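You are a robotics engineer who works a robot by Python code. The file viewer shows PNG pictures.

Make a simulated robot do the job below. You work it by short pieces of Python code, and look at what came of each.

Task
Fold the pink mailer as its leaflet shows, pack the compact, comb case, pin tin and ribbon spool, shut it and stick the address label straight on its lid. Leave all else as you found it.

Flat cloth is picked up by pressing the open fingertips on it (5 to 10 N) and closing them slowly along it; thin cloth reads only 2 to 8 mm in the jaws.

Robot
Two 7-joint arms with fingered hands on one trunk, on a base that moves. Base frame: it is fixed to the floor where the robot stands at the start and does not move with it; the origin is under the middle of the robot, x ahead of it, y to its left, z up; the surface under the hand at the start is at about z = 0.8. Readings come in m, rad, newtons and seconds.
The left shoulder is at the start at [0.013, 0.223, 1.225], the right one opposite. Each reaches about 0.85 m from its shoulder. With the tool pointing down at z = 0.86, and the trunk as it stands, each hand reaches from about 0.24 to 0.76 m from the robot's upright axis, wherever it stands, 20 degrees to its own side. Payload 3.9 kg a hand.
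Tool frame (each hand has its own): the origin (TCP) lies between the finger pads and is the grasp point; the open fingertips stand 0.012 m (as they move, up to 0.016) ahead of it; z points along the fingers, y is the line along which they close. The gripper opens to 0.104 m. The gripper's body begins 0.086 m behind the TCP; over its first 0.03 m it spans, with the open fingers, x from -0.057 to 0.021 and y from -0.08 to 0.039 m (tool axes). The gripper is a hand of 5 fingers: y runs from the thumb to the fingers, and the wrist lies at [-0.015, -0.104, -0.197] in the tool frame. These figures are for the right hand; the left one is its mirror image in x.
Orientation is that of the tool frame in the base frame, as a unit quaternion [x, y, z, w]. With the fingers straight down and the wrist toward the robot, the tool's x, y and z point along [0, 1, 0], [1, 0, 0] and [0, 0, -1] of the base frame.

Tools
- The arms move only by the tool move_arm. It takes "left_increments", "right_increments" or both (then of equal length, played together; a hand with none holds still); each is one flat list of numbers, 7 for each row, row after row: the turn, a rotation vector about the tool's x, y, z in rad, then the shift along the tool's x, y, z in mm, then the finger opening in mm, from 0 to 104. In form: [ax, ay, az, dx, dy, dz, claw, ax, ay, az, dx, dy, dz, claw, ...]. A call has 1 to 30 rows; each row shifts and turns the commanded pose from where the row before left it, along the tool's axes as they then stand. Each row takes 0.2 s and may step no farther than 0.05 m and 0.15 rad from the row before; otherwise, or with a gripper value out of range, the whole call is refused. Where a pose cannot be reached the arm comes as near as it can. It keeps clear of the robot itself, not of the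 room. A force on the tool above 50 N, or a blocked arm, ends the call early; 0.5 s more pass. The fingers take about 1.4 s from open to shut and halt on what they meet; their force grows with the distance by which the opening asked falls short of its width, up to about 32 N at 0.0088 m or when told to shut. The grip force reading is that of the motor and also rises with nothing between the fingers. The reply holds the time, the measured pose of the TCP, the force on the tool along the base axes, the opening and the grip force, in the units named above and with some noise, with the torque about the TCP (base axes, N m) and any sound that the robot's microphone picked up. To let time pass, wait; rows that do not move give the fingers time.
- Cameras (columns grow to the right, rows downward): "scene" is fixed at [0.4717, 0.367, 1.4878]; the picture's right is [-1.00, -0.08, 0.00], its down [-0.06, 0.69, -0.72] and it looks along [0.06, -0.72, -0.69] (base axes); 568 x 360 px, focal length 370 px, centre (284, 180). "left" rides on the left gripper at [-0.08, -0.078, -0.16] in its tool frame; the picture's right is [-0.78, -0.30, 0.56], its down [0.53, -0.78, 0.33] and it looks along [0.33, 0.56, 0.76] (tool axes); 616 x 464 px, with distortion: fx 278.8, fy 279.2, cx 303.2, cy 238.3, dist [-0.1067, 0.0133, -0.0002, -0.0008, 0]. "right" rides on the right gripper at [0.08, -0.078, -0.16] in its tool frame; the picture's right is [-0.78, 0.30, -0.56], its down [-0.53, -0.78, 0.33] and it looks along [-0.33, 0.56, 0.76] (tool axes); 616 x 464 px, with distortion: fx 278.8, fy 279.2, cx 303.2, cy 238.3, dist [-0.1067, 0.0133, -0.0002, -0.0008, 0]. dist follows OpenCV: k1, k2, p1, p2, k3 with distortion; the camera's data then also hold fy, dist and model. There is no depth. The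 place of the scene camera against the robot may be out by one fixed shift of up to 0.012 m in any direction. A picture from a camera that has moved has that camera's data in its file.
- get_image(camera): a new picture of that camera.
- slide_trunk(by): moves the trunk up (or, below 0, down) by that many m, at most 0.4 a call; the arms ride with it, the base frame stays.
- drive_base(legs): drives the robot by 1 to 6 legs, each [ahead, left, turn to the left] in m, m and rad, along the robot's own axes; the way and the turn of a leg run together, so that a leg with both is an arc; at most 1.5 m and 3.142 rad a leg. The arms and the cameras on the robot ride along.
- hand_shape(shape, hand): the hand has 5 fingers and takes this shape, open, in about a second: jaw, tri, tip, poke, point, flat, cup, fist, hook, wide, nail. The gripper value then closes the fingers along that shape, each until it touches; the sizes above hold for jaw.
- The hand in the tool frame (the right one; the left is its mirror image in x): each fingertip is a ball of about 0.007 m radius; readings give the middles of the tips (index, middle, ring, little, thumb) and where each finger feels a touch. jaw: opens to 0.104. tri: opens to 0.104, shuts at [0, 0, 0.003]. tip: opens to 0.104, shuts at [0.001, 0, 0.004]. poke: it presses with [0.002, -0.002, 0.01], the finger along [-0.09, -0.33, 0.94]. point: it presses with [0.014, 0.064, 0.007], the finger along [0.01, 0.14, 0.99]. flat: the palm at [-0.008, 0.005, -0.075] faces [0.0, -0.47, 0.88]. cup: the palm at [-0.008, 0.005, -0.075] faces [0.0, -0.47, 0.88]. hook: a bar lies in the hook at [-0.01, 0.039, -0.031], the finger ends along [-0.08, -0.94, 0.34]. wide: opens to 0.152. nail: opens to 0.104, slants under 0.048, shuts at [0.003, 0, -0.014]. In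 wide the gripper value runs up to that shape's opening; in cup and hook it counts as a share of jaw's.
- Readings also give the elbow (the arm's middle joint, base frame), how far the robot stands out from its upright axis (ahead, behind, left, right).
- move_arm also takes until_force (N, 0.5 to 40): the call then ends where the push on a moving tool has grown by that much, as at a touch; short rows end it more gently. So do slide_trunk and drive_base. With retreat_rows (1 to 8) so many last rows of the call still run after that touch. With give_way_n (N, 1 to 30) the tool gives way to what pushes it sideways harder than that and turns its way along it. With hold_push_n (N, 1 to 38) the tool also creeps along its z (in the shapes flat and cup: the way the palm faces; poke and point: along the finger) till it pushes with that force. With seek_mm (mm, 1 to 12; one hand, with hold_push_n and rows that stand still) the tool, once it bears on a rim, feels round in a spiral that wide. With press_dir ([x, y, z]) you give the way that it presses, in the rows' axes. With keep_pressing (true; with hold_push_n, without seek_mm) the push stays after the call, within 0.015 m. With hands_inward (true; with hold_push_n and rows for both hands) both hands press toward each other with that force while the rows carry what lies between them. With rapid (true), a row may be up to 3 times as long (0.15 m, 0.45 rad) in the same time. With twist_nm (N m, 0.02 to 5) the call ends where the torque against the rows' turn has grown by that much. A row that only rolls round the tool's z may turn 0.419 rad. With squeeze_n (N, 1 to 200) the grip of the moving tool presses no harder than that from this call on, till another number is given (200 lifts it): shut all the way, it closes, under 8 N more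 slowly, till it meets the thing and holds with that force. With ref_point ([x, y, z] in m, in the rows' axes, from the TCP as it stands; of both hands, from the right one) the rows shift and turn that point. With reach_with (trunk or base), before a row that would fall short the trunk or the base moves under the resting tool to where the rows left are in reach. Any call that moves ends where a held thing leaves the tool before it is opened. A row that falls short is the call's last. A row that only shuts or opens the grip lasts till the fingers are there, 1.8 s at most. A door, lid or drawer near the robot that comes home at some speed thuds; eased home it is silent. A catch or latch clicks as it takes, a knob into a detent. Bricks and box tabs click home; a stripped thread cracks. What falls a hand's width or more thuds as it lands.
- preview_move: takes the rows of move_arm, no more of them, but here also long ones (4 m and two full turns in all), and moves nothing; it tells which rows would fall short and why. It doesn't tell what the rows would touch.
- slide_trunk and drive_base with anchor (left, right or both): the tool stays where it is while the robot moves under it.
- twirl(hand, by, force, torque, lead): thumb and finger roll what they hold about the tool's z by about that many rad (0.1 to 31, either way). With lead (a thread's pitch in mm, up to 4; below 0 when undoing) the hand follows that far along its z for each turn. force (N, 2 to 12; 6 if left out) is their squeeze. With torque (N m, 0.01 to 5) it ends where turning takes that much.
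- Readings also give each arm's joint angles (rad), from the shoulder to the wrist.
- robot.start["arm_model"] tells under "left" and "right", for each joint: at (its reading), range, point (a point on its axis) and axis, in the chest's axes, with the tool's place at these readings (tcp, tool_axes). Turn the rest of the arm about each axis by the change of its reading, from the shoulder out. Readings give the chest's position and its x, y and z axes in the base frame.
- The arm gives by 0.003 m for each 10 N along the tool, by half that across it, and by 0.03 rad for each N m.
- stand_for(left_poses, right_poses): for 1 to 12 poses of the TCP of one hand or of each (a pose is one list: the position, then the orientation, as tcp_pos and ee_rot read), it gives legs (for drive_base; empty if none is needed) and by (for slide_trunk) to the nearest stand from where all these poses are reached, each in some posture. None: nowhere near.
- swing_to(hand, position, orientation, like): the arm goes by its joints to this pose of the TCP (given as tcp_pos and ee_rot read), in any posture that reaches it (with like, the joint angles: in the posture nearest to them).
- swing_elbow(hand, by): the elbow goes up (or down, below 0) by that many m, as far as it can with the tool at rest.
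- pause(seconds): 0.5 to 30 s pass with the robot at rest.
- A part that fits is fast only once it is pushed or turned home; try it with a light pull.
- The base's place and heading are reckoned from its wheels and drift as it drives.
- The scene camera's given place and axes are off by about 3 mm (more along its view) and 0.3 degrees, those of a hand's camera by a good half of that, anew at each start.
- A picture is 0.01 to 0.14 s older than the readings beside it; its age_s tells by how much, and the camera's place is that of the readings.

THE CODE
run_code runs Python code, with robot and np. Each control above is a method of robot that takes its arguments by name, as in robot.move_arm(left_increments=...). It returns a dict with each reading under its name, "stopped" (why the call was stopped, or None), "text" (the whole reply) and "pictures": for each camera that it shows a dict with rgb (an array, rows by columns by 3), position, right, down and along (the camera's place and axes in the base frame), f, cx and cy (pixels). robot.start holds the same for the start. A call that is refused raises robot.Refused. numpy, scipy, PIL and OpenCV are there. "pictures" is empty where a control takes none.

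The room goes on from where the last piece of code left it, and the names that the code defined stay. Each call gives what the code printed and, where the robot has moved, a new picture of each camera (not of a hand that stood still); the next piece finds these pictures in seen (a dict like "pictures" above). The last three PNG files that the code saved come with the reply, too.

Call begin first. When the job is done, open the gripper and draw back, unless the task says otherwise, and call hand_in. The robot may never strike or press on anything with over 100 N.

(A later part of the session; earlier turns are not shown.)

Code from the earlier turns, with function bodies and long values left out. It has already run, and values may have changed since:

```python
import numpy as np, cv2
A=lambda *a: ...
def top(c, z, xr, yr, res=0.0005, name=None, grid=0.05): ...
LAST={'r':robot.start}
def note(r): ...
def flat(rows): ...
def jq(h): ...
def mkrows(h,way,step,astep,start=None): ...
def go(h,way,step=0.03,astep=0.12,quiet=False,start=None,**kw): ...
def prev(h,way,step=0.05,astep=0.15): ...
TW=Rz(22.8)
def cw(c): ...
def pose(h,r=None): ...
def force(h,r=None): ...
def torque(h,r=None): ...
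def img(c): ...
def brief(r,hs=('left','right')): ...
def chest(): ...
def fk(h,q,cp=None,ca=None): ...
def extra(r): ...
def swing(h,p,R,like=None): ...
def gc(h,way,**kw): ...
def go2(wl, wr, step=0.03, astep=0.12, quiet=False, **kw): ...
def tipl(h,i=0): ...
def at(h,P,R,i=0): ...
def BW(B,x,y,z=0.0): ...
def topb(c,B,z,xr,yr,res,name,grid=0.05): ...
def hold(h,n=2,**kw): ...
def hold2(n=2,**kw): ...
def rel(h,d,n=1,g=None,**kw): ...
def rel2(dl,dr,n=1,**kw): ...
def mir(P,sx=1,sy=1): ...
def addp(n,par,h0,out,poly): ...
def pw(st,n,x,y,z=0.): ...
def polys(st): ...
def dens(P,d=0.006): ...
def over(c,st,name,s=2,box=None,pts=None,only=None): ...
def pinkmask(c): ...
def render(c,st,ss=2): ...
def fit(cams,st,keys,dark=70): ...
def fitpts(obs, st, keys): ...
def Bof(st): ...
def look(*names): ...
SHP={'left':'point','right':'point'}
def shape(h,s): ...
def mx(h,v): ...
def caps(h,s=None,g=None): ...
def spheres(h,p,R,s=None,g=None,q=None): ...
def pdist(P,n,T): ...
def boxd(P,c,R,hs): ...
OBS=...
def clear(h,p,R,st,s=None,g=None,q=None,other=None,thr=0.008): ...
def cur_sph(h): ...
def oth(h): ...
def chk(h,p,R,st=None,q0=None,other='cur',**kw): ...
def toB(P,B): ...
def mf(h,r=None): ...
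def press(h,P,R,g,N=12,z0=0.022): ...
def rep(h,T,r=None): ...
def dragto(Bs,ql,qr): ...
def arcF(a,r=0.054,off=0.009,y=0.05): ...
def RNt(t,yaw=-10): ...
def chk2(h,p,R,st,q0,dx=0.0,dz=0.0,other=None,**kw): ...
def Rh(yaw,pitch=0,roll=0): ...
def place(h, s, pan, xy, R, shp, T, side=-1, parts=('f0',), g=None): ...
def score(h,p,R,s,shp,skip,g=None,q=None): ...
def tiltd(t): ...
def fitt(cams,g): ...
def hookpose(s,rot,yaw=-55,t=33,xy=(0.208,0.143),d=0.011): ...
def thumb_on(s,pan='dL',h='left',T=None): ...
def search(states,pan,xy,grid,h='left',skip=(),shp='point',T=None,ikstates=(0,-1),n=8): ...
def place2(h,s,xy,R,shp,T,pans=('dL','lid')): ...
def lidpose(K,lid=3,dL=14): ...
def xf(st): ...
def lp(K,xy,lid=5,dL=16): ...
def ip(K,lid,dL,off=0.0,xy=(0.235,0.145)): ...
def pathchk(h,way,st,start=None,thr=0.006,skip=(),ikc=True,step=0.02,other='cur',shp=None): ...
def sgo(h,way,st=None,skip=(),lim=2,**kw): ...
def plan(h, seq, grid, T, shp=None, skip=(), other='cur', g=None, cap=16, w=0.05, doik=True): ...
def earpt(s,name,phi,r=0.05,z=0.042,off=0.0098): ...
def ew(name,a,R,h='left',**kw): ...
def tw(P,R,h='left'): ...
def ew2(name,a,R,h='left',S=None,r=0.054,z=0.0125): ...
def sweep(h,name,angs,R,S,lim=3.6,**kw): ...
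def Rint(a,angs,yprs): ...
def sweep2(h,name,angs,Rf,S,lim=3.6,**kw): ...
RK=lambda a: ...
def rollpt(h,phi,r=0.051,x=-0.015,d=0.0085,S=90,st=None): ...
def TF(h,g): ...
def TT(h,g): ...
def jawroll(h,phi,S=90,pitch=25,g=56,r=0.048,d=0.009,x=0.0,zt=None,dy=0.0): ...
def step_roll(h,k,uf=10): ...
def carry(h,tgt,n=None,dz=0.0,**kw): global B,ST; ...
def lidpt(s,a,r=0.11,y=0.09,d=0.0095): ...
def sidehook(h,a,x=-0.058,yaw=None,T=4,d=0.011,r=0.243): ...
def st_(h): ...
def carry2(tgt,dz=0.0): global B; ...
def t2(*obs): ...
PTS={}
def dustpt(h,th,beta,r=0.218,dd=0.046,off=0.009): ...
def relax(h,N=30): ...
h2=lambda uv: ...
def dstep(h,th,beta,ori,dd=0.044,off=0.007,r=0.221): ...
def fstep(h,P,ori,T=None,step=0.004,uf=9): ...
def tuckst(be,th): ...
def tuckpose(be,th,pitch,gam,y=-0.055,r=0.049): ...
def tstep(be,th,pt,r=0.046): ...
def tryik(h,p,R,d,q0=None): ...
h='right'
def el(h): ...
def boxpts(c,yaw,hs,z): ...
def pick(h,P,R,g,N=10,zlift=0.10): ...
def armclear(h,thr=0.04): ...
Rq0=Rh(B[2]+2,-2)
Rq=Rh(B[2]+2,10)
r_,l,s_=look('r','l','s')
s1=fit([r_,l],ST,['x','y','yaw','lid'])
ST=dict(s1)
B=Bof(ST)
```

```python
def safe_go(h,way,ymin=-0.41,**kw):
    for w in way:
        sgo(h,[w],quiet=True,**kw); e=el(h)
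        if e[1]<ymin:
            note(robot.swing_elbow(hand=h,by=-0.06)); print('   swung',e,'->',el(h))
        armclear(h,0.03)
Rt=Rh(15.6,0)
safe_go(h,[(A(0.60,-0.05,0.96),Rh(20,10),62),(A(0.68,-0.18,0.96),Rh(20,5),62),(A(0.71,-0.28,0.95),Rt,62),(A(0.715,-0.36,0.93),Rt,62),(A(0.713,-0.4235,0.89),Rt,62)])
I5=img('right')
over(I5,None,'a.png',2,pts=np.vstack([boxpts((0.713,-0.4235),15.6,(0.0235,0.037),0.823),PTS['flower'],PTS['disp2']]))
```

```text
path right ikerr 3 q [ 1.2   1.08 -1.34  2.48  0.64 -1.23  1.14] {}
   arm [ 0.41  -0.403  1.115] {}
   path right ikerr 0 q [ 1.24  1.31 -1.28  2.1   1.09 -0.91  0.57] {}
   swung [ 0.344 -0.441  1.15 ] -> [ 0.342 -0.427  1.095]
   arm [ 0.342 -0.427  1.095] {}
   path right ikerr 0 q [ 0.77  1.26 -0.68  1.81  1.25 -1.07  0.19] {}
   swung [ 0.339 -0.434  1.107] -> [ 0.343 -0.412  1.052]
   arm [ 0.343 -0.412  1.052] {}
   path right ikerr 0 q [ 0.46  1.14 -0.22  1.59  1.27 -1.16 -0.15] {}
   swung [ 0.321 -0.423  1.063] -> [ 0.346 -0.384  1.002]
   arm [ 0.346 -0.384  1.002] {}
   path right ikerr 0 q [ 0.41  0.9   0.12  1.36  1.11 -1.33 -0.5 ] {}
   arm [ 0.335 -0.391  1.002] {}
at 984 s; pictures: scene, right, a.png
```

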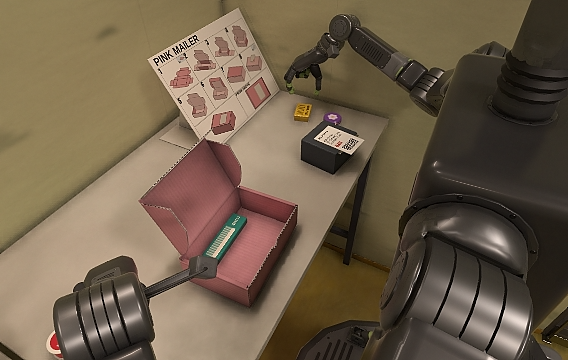

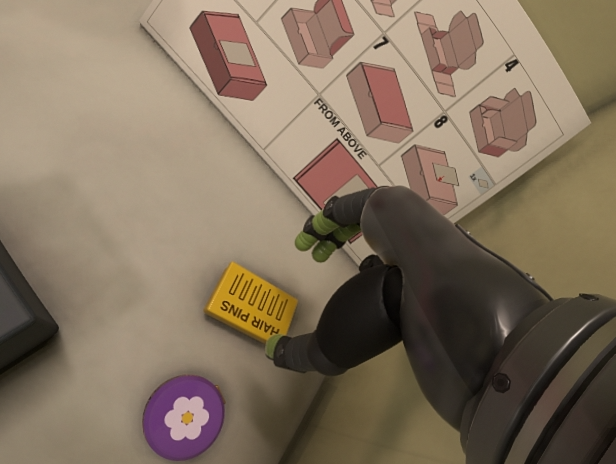

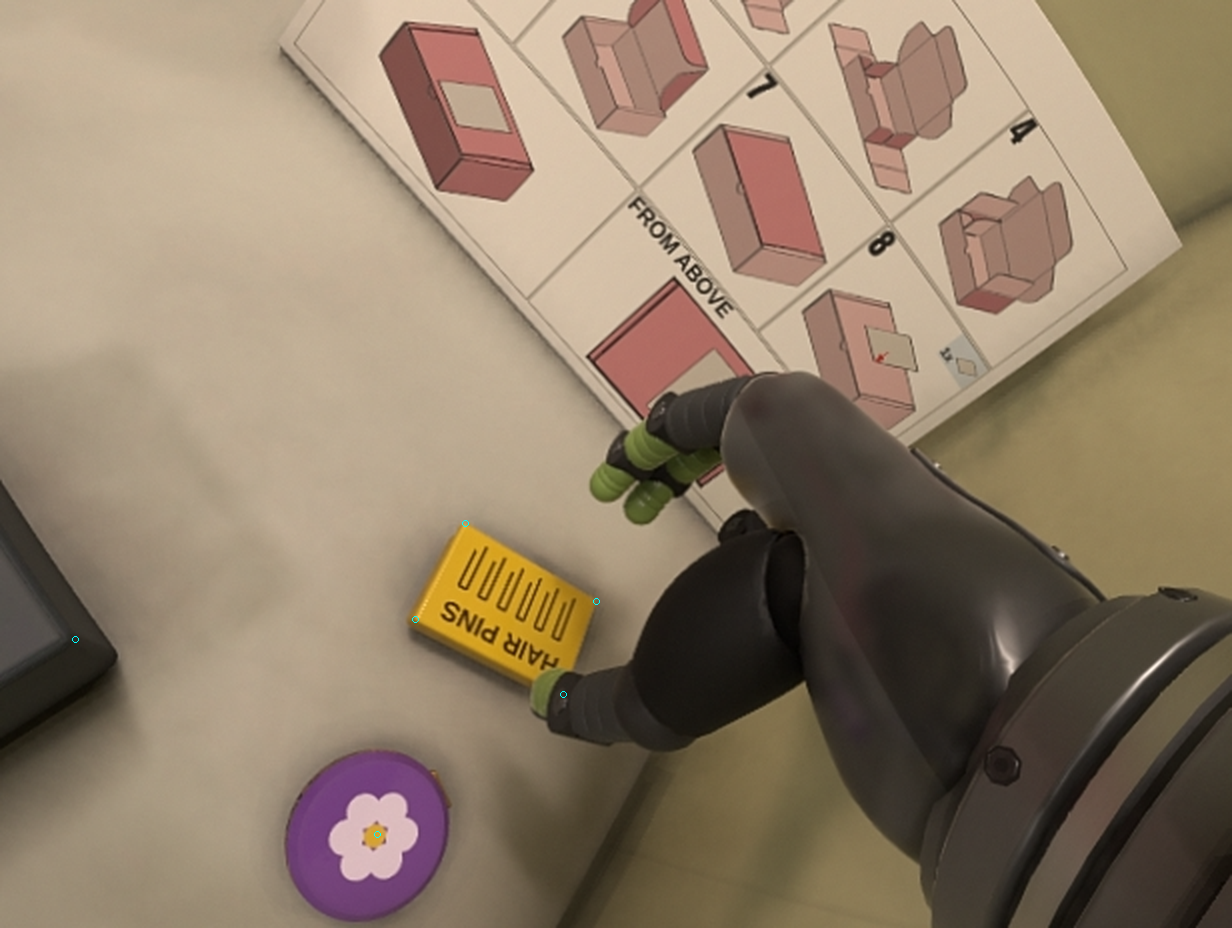

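```python
pt_=pick(h,(0.7128,-0.4232,0.8155),Rt,62,10,zlift=0.10); OBS.pop('tin')
Rb=Rh(B[2]+90,0)
safe_go(h,[(A(0.715,-0.34,0.94),Rh(30,0),0),(A(0.69,-0.20,0.95),Rh(55,0),0),(A(0.61,-0.05,0.95),Rh(80,0),0),(BW(B,-0.013,0.0,0.115),Rb,0)],step=0.02,astep=0.09)
pathchk(h,[(BW(B,-0.013,0.0,0.015),Rb,56)],ST); st_(h)
```

```text
down None [ 0.7118 -0.4234  0.8168] [-0.7 -0.2 -0.2] [[0.746, -0.4045, 0.8128], [0.7506, -0.4219, 0.8124], [0.6745, -0.4335, 0.8138]]
grip 0.0394 9.9 [ 0.1  0.1 -0. ] [[0.0096, 0.0221, 0.0024], [-0.0086, 0.022, 0.0029], None, None, [0.0, -0.0252, 0.0013]]
lift None 0.0403 [ 0.06 -0.39 -0.69] [ 0.34  -0.393  1.012]
   path right ikerr 0 q [ 0.52  0.89  0.02  1.53  1.2  -1.48 -0.49] {}
   arm [ 0.36  -0.385  1.012] {}
   path right ikerr 0 q [ 0.6   0.78 -0.15  1.74  1.3  -1.6  -0.56] {}
   arm [ 0.391 -0.354  0.994] {}
   path right ikerr 0 q [ 0.63  0.6  -0.35  2.03  1.34 -1.7  -0.52] {}
   arm [ 0.416 -0.305  0.967] {}
   path right ikerr 0 q [ 0.72  0.23 -0.71  1.92  1.1  -1.65 -0.45] {'forearm-label': (5, 0)}
   arm [ 0.46  -0.187  0.946] {'forearm-disp': 23, 'forearm-label': 9}
   path right ikerr 0 q [ 0.56  0.27 -0.79  1.8   1.   -1.44 -0.63] {'forearm-label': (1, 0), 'f0-base': (4, 0), 'thumb-base': (4, 0), 'f1-base': (3, 0), 'f1-table': (5, 0)}
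None gap 0.0/40.4 gf 10.0 mid [ -4.  26. 110.] th [-12. -31. 112.] F [ 0.3  0.1 -0.6] [0, 1, 4] None
at 1002 s; pictures: scene, right
```

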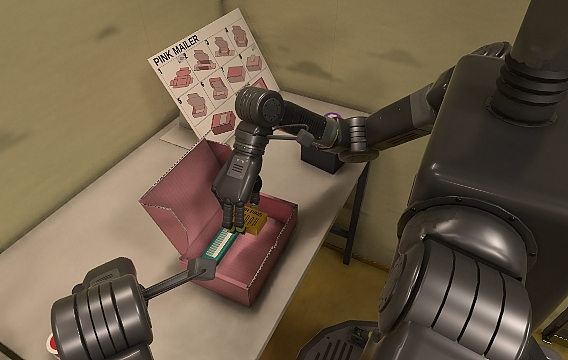

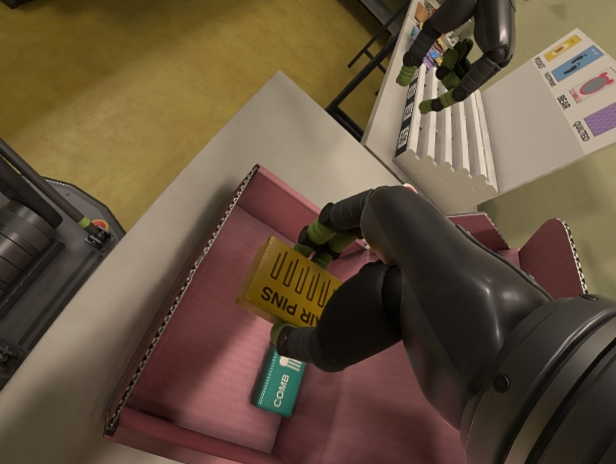

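```python
note(robot.swing_elbow(hand=h,by=0.11)); armclear(h,0.06); print(jq(h).round(2))
def setdown(h,P,R,g,zc,up=0.10):
    go(h,[(BW(B,P[0],P[1],0.07),R,0)],step=0.012,quiet=True,until_force=3); armclear(h,0.03); a=LAST['r']['stopped']
    if a: print(a); return
    go(h,[(BW(B,P[0],P[1],zc+0.008),R,0)],step=0.012,quiet=True,until_force=3); armclear(h,0.03); a=LAST['r']['stopped']
    if a: print(a,toB(pose(h)[0],B)); return
    go(h,[(BW(B,P[0],P[1],zc-0.006),R,0)],step=0.002,quiet=True,until_force=2.5); print(bool(LAST['r']['stopped']),toB(pose(h)[0],B),mf(h).round(1))
    rel(h,(0,0,0),4,g=g); st_(h)
    rel(h,(0,0,0.03),3); rel(h,(0,0,up-0.03),3); armclear(h,0.03)
setdown(h,(-0.013,0.0),Rb,54,0.0175)
r_,l,s_=look('r','l','s'); s1=fit([r_,l],ST,['x','y','yaw','lid']); print({k:s1[k] for k in ('x','y','yaw','lid')})
over(r_,s1,'a.png',2); topb(l,Bof(s1),0.825,(-0.09,0.09),(-0.13,0.13),0.0003,'b.png',grid=0.02)
```

```text
arm [ 0.512 -0.265  1.048] {'wrist-tuck': 55, 'wrist-dR': 56}
[ 1.13  0.48 -1.22  1.92  1.37 -1.19 -0.28]
   arm [ 0.5   -0.263  1.028] {}
   arm [ 0.487 -0.262  1.009] {'wrist-dR': 25}
True [-0.0135 -0.0011  0.0161] [-0.3 -0.1 -0.1]
None gap 54.0/54.6 gf 0.0 mid [-5. 34. 11.] th [-13. -36.  13.] F [-0.1 -0.2  0.1] [] None
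   arm [ 0.514 -0.262  1.048] {}
{'x': 0.599, 'y': 0.1235, 'yaw': 3.3856, 'lid': -20.7452}
at 1014 s; pictures: scene, right, a.png, b.png
```

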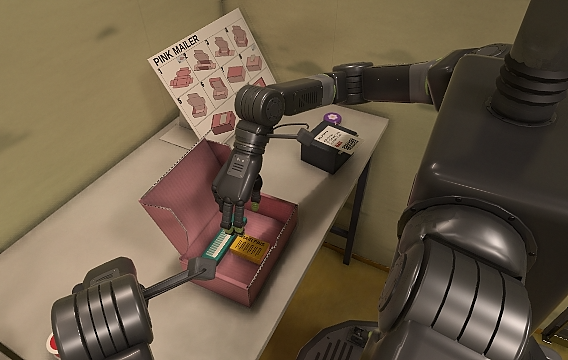

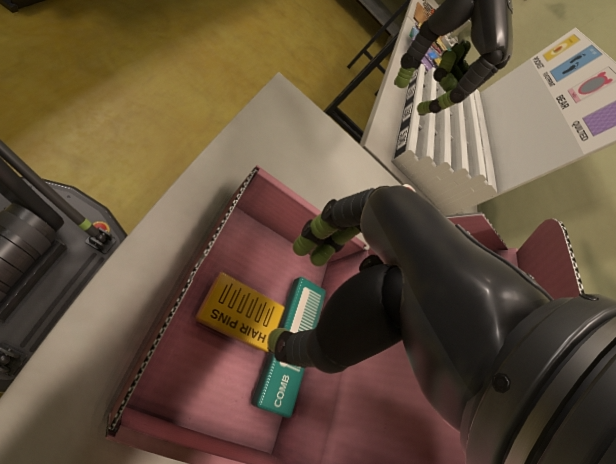

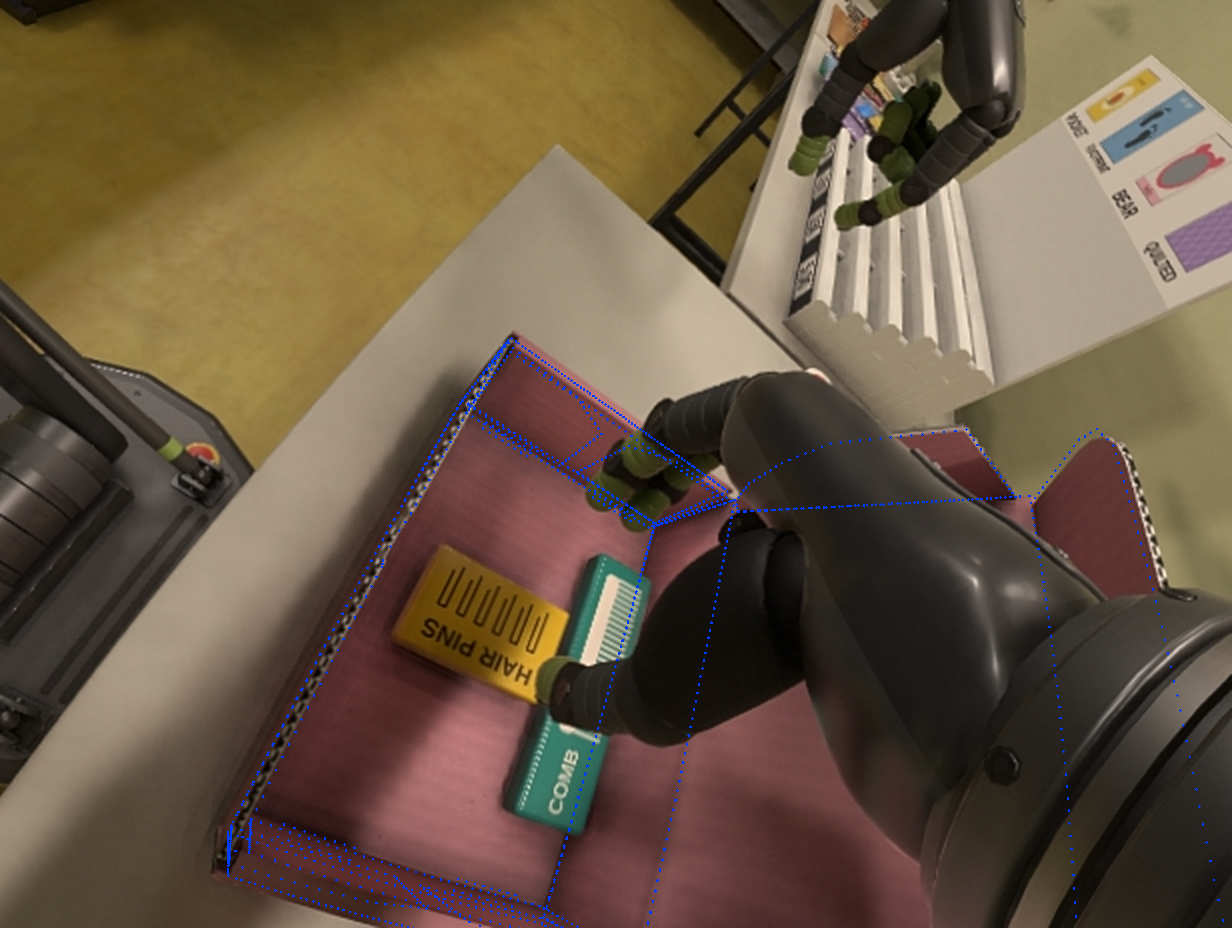

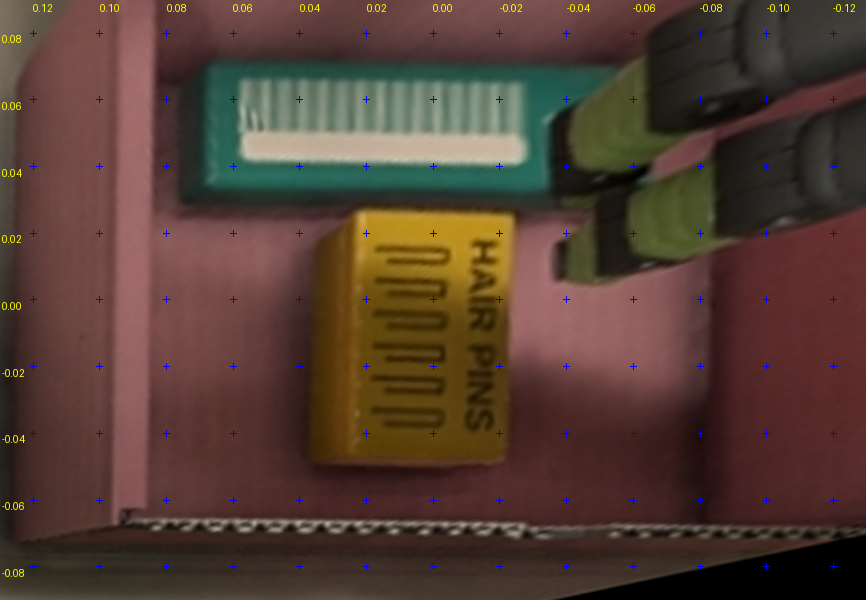

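```python
ST.update(x=0.598,y=0.1245,yaw=2.2,lid=-20.7); B=Bof(ST)
safe_go('right',[(A(0.62,-0.02,0.96),Rh(80,0),54),(A(0.68,-0.15,0.98),Rh(60,5),54)],ymin=-0.44)
h='left'; shape(h,'tri'); SHP[h]='tri'
Rs=Rh(10,0)
sgo(h,[(A(0.70,0.44,0.95),Rs,80),(A(0.777,0.462,0.90),Rs,80)]); armclear(h,0.05)
I6=img('left'); over(I6,None,'a.png',2,pts=[A(0.777,0.462,0.83)])
top(I6,0.830,(0.70,0.86),(0.38,0.54),0.0002,'b.png',grid=0.02)
```

```text
path right ikerr 0 q [ 1.1   0.88 -1.02  1.99  1.58 -1.23 -0.4 ] {'curl-dR': (5, 0)}
   arm [ 0.446 -0.369  1.084] {}
   path right ikerr 0 q [ 1.04  1.15 -0.91  1.84  1.72 -1.1  -0.48] {}
   arm [ 0.383 -0.42   1.109] {}
left tri tips [[-0.0084, 0.0584, 0.0027], [0.0091, 0.0559, 0.0039], [0.0254, -0.0065, -0.056], [0.0361, -0.0078, -0.0619], [0.0004, -0.0588, 0.0019]]
   path left ikerr 0 q [ 0.67  0.72 -0.36  1.62  0.58 -1.4   0.45] {}
t=1022.5 stop=None
  l p=[0.7787 0.4621 0.9055] F=[-0.2  0.3 -1. ] T=[ 0.01  0.   -0.01] gap=79.7 gf=0.1 el=[0.4  0.53 0.99]
    err mm [1.7 0.1 5.5] deg 0.4 q [ 0.68  0.74 -0.37  1.62  0.6  -1.4   0.46]
   arm [0.4   0.535 0.992] {}
at 1023 s; pictures: scene, right, left, a.png, b.png
```

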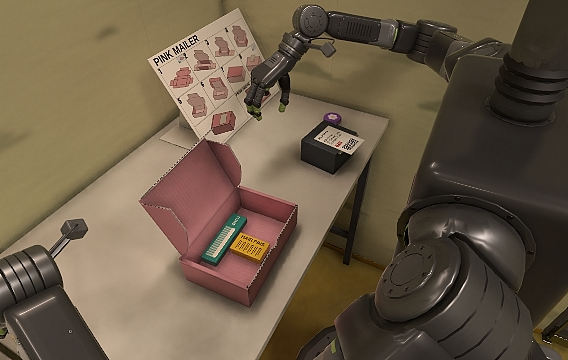

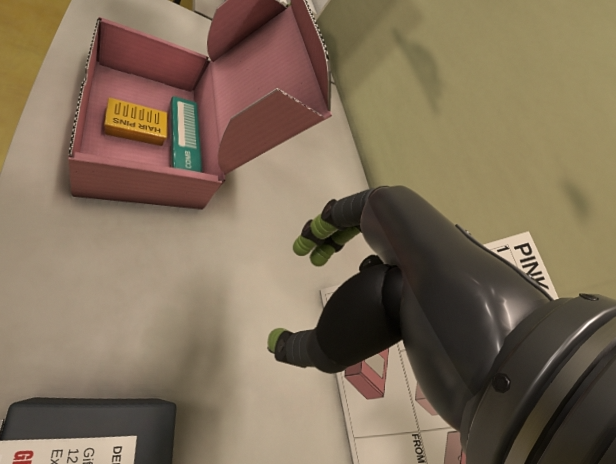

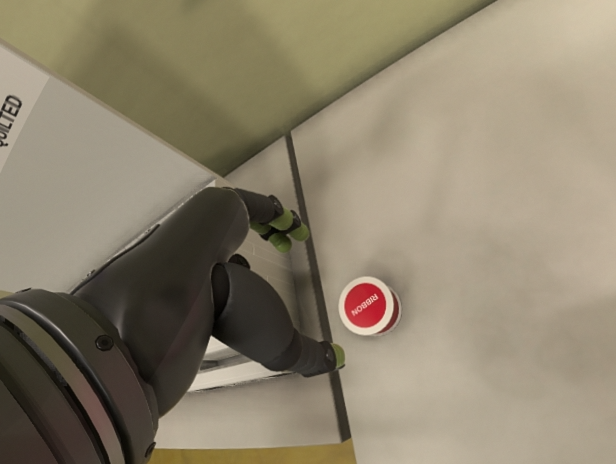

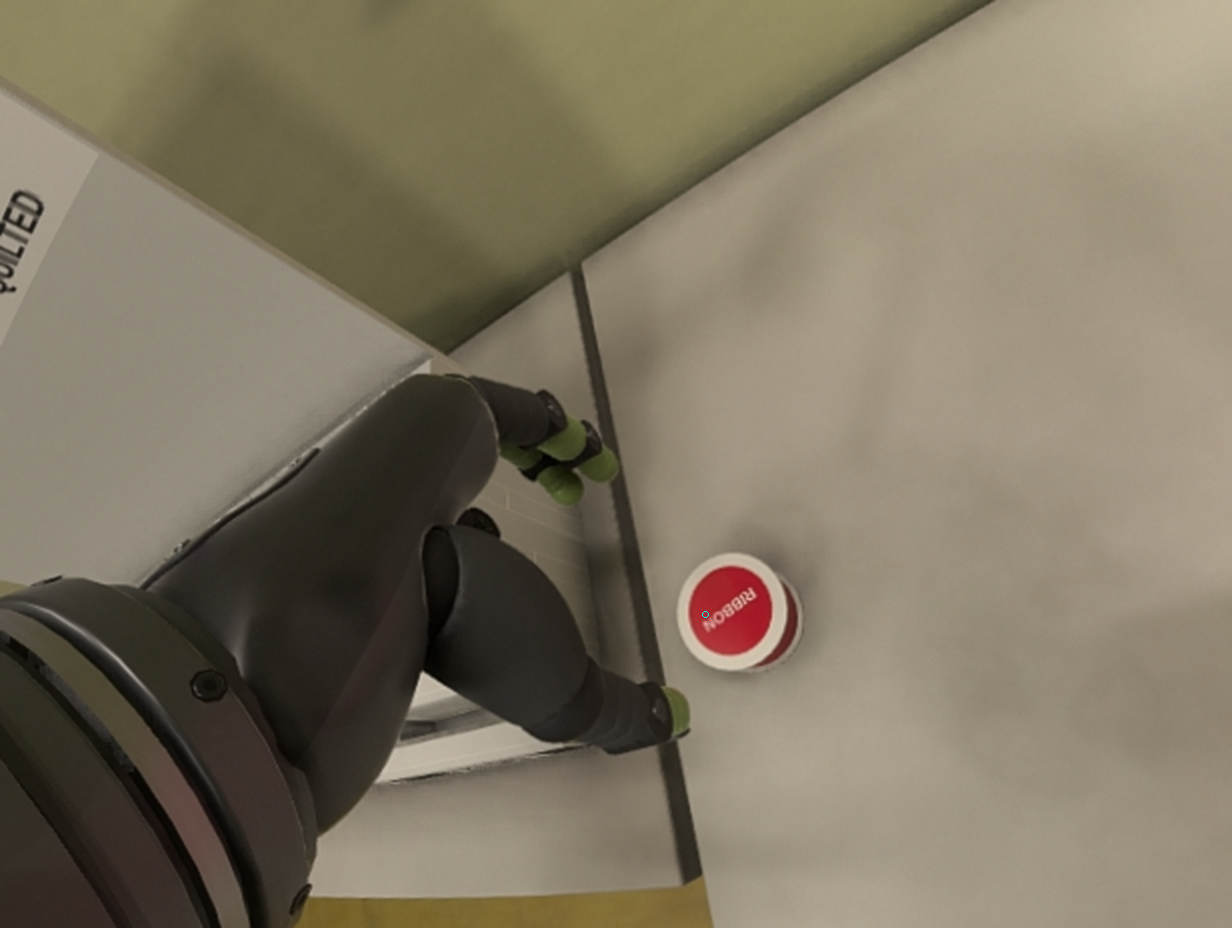

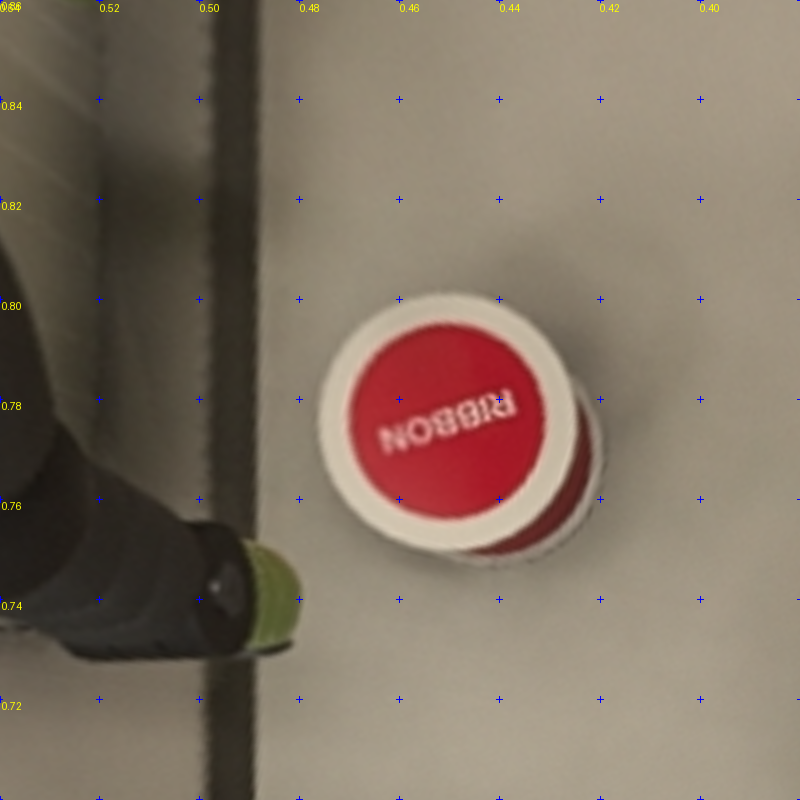

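```python
Rs=Rh(10,-5)
ps=pick(h,(0.7757,0.4515,0.818),Rs,76,10,zlift=0.11); OBS.pop('spool')
Rb=Rh(B[2]-8,-5)
for w in [(A(0.64,0.40,0.94),Rh(-5,-3),0),(A(0.56,0.26,0.93),Rh(-15,0),0),(BW(B,-0.025,0.0,0.11),Rh(-12,-2),0),(BW(B,-0.013,-0.056,0.095),Rb,0)]:
    sgo(h,[w],quiet=True,step=0.02,astep=0.09); armclear(h,0.03)
pathchk(h,[(BW(B,-0.013,-0.056,0.018),Rb,62)],ST); st_(h)
r_,l=look('r','l'); s1=fit([r_,l],ST,['x','y','yaw']); print({k:s1[k] for k in ('x','y','yaw','lid')}); over(l,s1,'a.png',2); over(r_,s1,'b.png',2)
```

```text
down None [0.7781 0.4529 0.8181] [-0.4  0.4  0. ] [[0.8238, 0.4521, 0.8096], [0.8198, 0.4694, 0.8105], [0.7336, 0.4445, 0.8193]]
grip 0.0392 9.4 [0.2 0.3 0.3] [[-0.0073, 0.0223, 0.0054], [0.0067, 0.0194, 0.0031], None, None, [-0.0003, -0.0255, 0.0003]]
lift None 0.0391 [ 0.25  0.1  -0.27] [0.424 0.525 1.009]
   path left ikerr 0 q [ 0.41  0.9  -0.2   2.18  0.84 -1.59  0.5 ] {}
   arm [0.325 0.578 1.003] {}
   path left ikerr 9 q [ 0.37  0.52 -0.38  2.48  0.53 -1.88  0.53] {}
Traceback (most recent call last):
  File "code156", line 5, in <module>
    sgo(h,[w],quiet=True,step=0.02,astep=0.09); armclear(h,0.03)
    ~~~^^^^^^^^^^^^^^^^^^^^^^^^^^^^^^^^^^^^^^^
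Exception: path not clear
at 1035 s; pictures: scene, left
```

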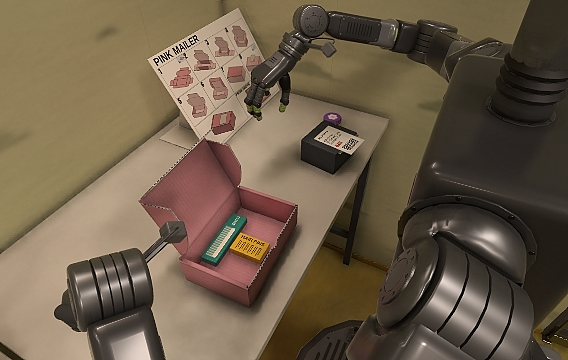

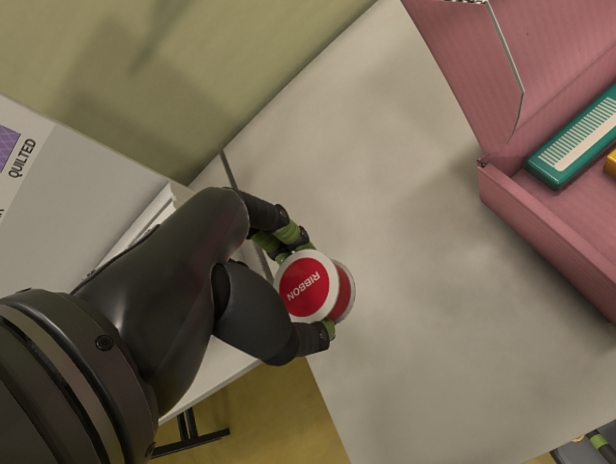

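```python
r=note(robot.drive_base(legs=[[-0.11,0.03,0.0]])); brief(r); extra(r)
print(TW@A(r['robot x, y, heading'][0],r['robot x, y, heading'][1],0),np.degrees(r['robot x, y, heading'][2])+22.8,chest()[0])
r_,l=look('r','l'); s1=fit([r_,l],ST,['x','y','yaw']); print({k:s1[k] for k in ('x','y','yaw','lid')}); ST=dict(s1); B=Bof(ST)
Rb=Rh(B[2]-8,-5)
for w in [(A(0.55,0.27,0.93),Rh(-15,0),0),(BW(B,-0.028,0.0,0.11),Rh(-12,-2),0),(BW(B,-0.013,-0.056,0.095),Rb,0)]:
    sgo(h,[w],quiet=True,step=0.02,astep=0.09); armclear(h,0.03)
pathchk(h,[(BW(B,-0.013,-0.056,0.018),Rb,62)],ST); st_(h)
r_,l=look('r','l'); s1=fit([r_,l],ST,['x','y','yaw']); print({k:s1[k] for k in ('x','y','yaw','lid')}); over(l,s1,'a.png',2); over(r_,s1,'b.png',2)
```

```text
t=1036.8 stop=None
  l p=[0.5302 0.4285 0.9389] F=[-0.7  0.8  0.2] T=[-0.01 -0.03  0.01] gap=39.1 gf=9.7 el=[0.22 0.61 1.  ]
  r p=[ 0.5705 -0.1234  0.9819] F=[ 0.1 -0.6  1.5] T=[ 0.04 -0.01  0.  ] gap=54.5 gf=0.1 el=[ 0.27 -0.39  1.11]
    > left_touch: [[-0.0085, 0.0209, 0.0048], [0.0072, 0.0204, 0.0037], -, -, [0.0, -0.0247, -0.0005]]
[0.1117 0.1224 0.    ] 0.6838291079502241 [0.0923 0.1217 1.1818]
{'x': 0.6019, 'y': 0.124, 'yaw': 2.7053, 'lid': -20.7}
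   path left ikerr 0 q [ 0.65  0.56 -0.59  2.17  0.58 -1.68  0.58] {}
   arm [0.307 0.514 0.96 ] {}
   path left ikerr 0 q [ 0.8   0.16 -0.86  1.87  0.32 -1.75  0.75] {}
   arm [0.37  0.396 0.964] {}
   path left ikerr 0 q [ 0.88  0.01 -0.95  1.62  0.27 -1.74  0.9 ] {}
   arm [0.397 0.352 0.99 ] {}
   path left ikerr 0 q [ 0.86  0.08 -1.11  1.54  0.3  -1.54  1.01] {'f0-base': (4, 0), 'f1-base': (3, 0), 'f0-table': (6, 0), 'f1-table': (5, 0)}
None gap 0.0/38.9 gf 10.3 mid [ 12. -51.  90.] th [-42. -52.  96.] F [-0.5  0.3  0.2] [0, 1, 4] None
{'x': 0.5977, 'y': 0.1229, 'yaw': 2.1711, 'lid': -20.7}
at 1043 s; pictures: scene, right, left, a.png, b.png
```

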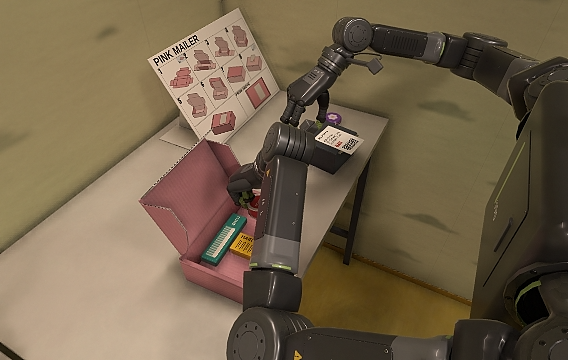

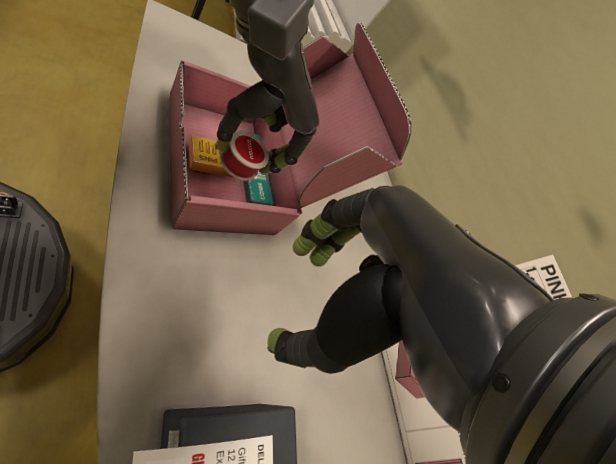

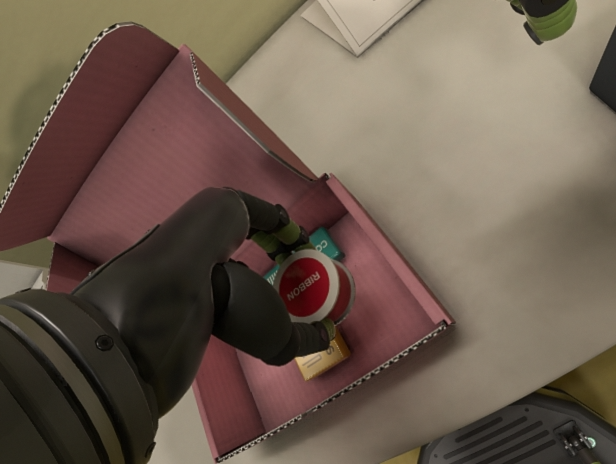

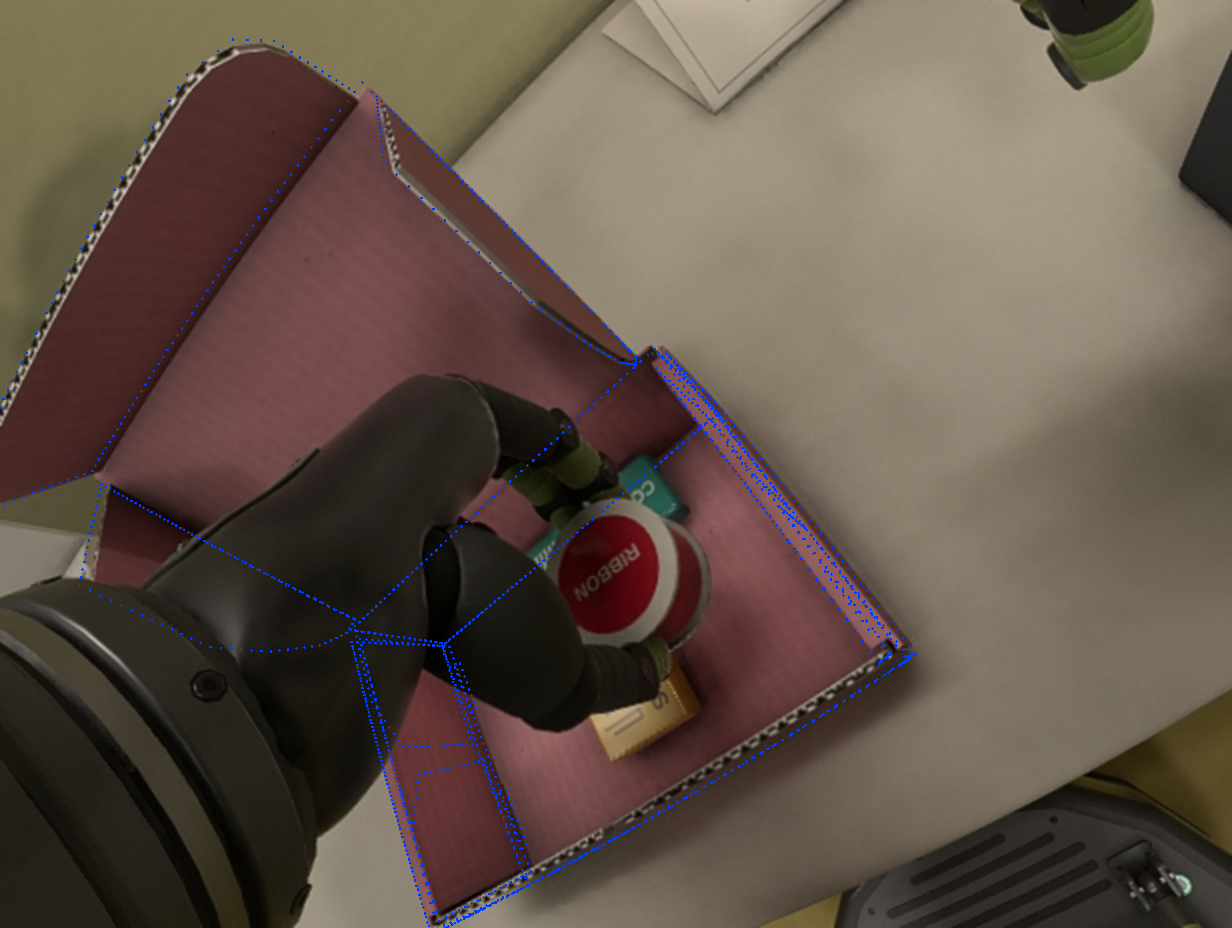

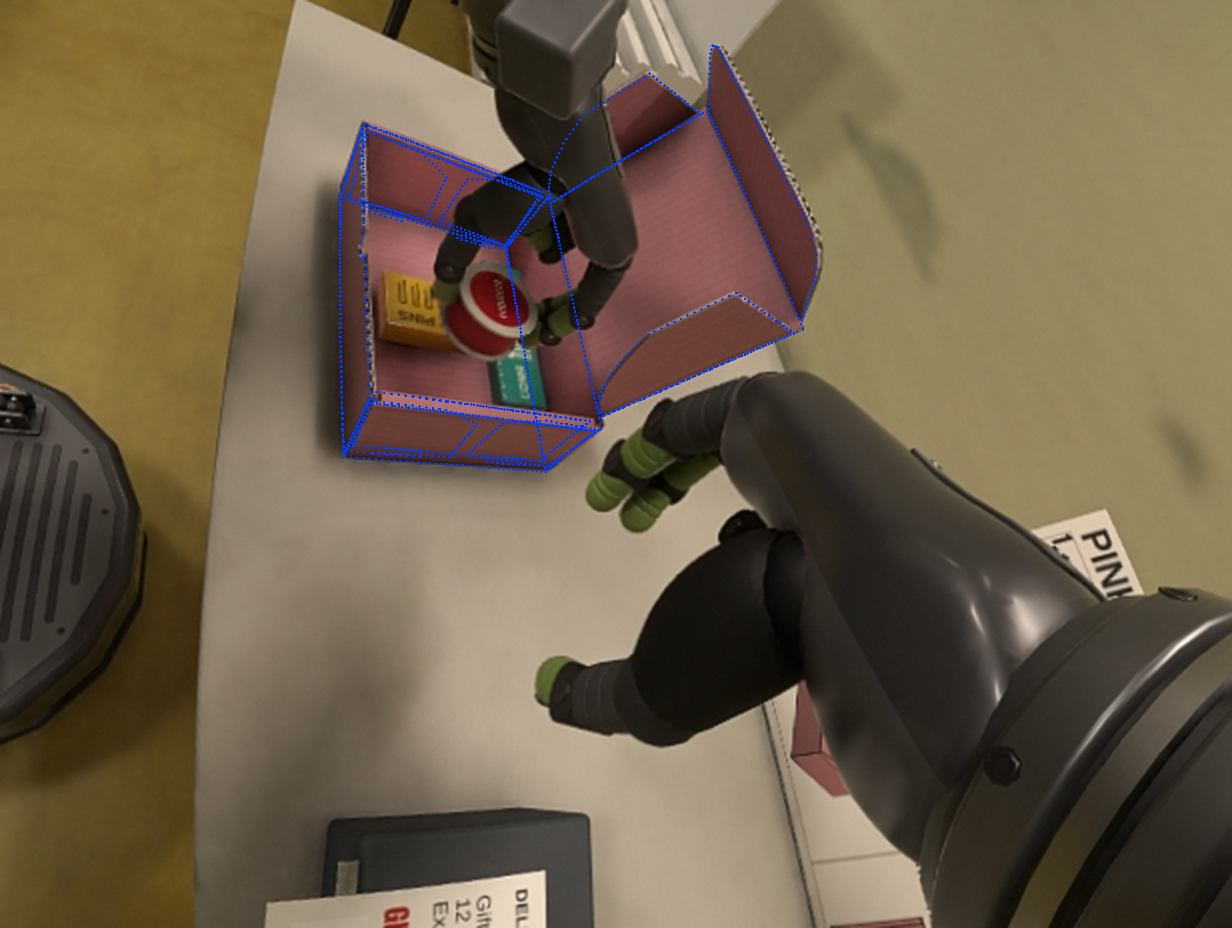

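```python
ST.update(x=0.599,y=0.123,yaw=2.3); B=Bof(ST)
setdown(h,(-0.014,-0.057),Rb,62,0.0195)
for w in [(BW(B,-0.04,0.05,0.13),Rh(-20,0),62),(A(0.53,0.33,0.96),Rh(-45,5),62)]:
    sgo(h,[w],quiet=True)
r_,l=look('r','l'); s1=fit([r_,l],ST,['x','y','yaw']); print({k:s1[k] for k in ('x','y','yaw','lid')}); over(l,s1,'a.png',2); topb(l,Bof(s1),0.828,(-0.09,0.09),(-0.13,0.13),0.0003,'b.png',grid=0.02)
```

```text
arm [0.389 0.353 0.981] {}
   arm [0.377 0.357 0.963] {}
True [-0.0143 -0.0569  0.0183] [-0.8 -0.7  0.7]
None gap 62.0/63.8 gf 0.1 mid [ 23. -52.  14.] th [-54. -51.  21.] F [-0.8  0.1  1.2] [1, 4] None
   arm [0.407 0.353 1.008] {}
   path left ikerr 0 q [ 0.92  0.45 -0.96  2.05  0.6  -1.62  0.79] {}
   path left ikerr 0 q [ 0.82  1.12 -0.75  2.15  1.29 -1.08  0.08] {}
{'x': 0.6053, 'y': 0.1207, 'yaw': 4.6942, 'lid': -20.7}
at 1057 s; pictures: scene, left, a.png, b.png
```

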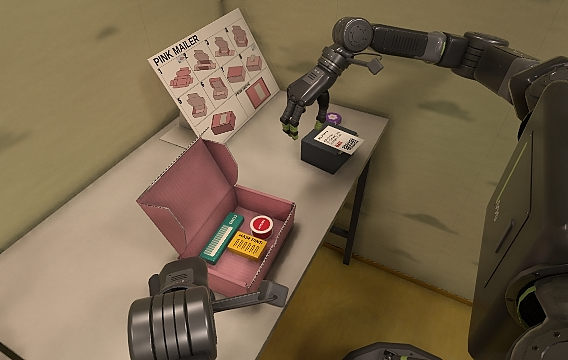

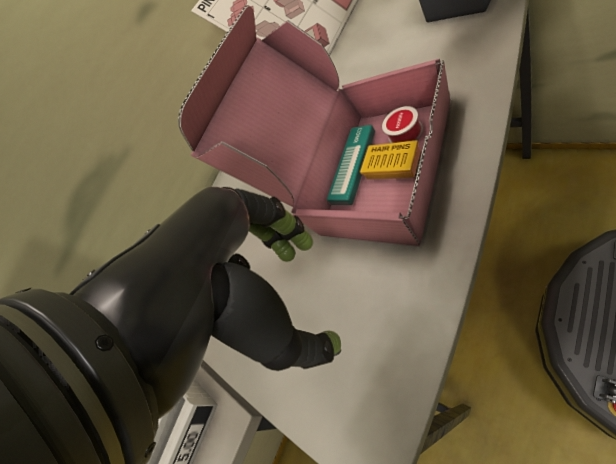

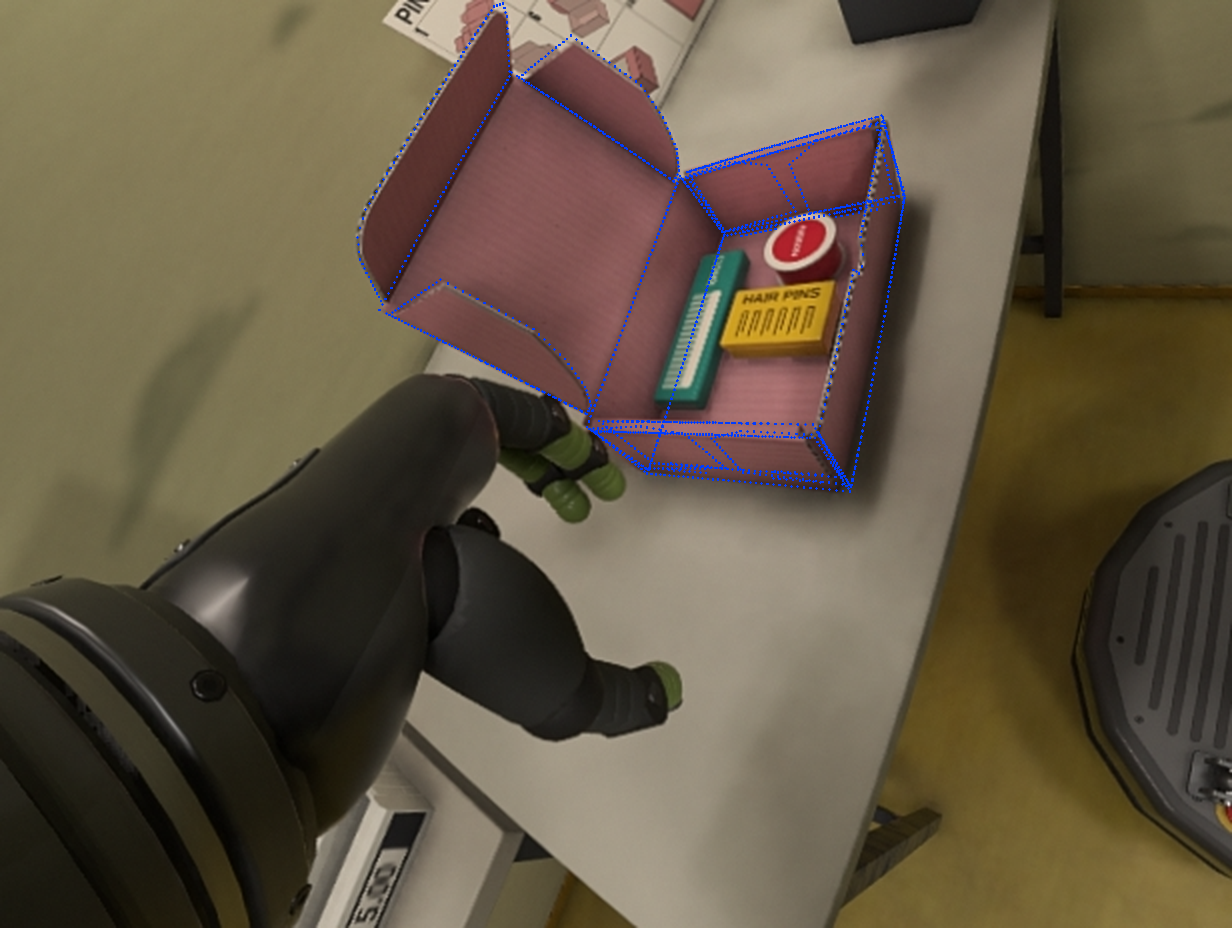

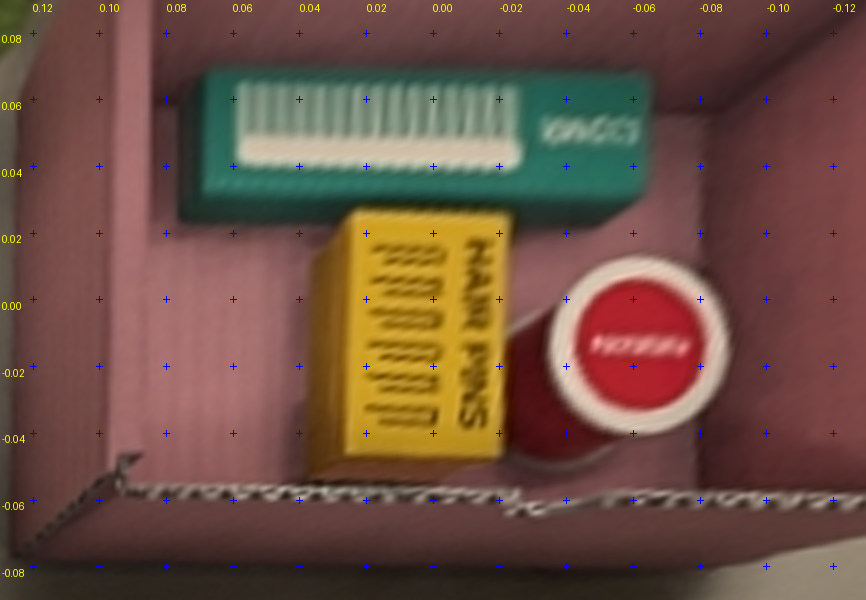

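```python
ST=dict(s1); B=Bof(ST); h='right'
note(robot.swing_elbow(hand=h,by=-0.08)); print(el(h))
Rk=Rh(0,-3)
safe_go(h,[(A(0.61,-0.25,0.97),Rh(30,0),76),(A(0.62,-0.36,0.95),Rh(10,-3),76),(A(0.617,-0.436,0.89),Rk,76)])
I7=img('right'); over(I7,None,'a.png',2,pts=[PTS['flower'],PTS['disp2'],PTS['lab2']])
top(I7,0.8195,(0.54,0.70),(-0.52,-0.36),0.0002,'b.png',grid=0.02)
```

```text
[ 0.282 -0.357  1.036]
   path right ikerr 0 q [ 0.67  1.06 -0.33  1.69  1.32 -1.33 -0.22] {}
   arm [ 0.25  -0.381  1.057] {}
   path right ikerr 0 q [ 0.65  1.12 -0.31  1.48  1.23 -1.28 -0.11] {}
   arm [ 0.239 -0.394  1.069] {}
   path right ikerr 0 q [ 0.56  1.11 -0.28  1.27  1.19 -1.12 -0.16] {}
   arm [ 0.227 -0.39   1.062] {}
at 1063 s; pictures: scene, right, a.png, b.png
```

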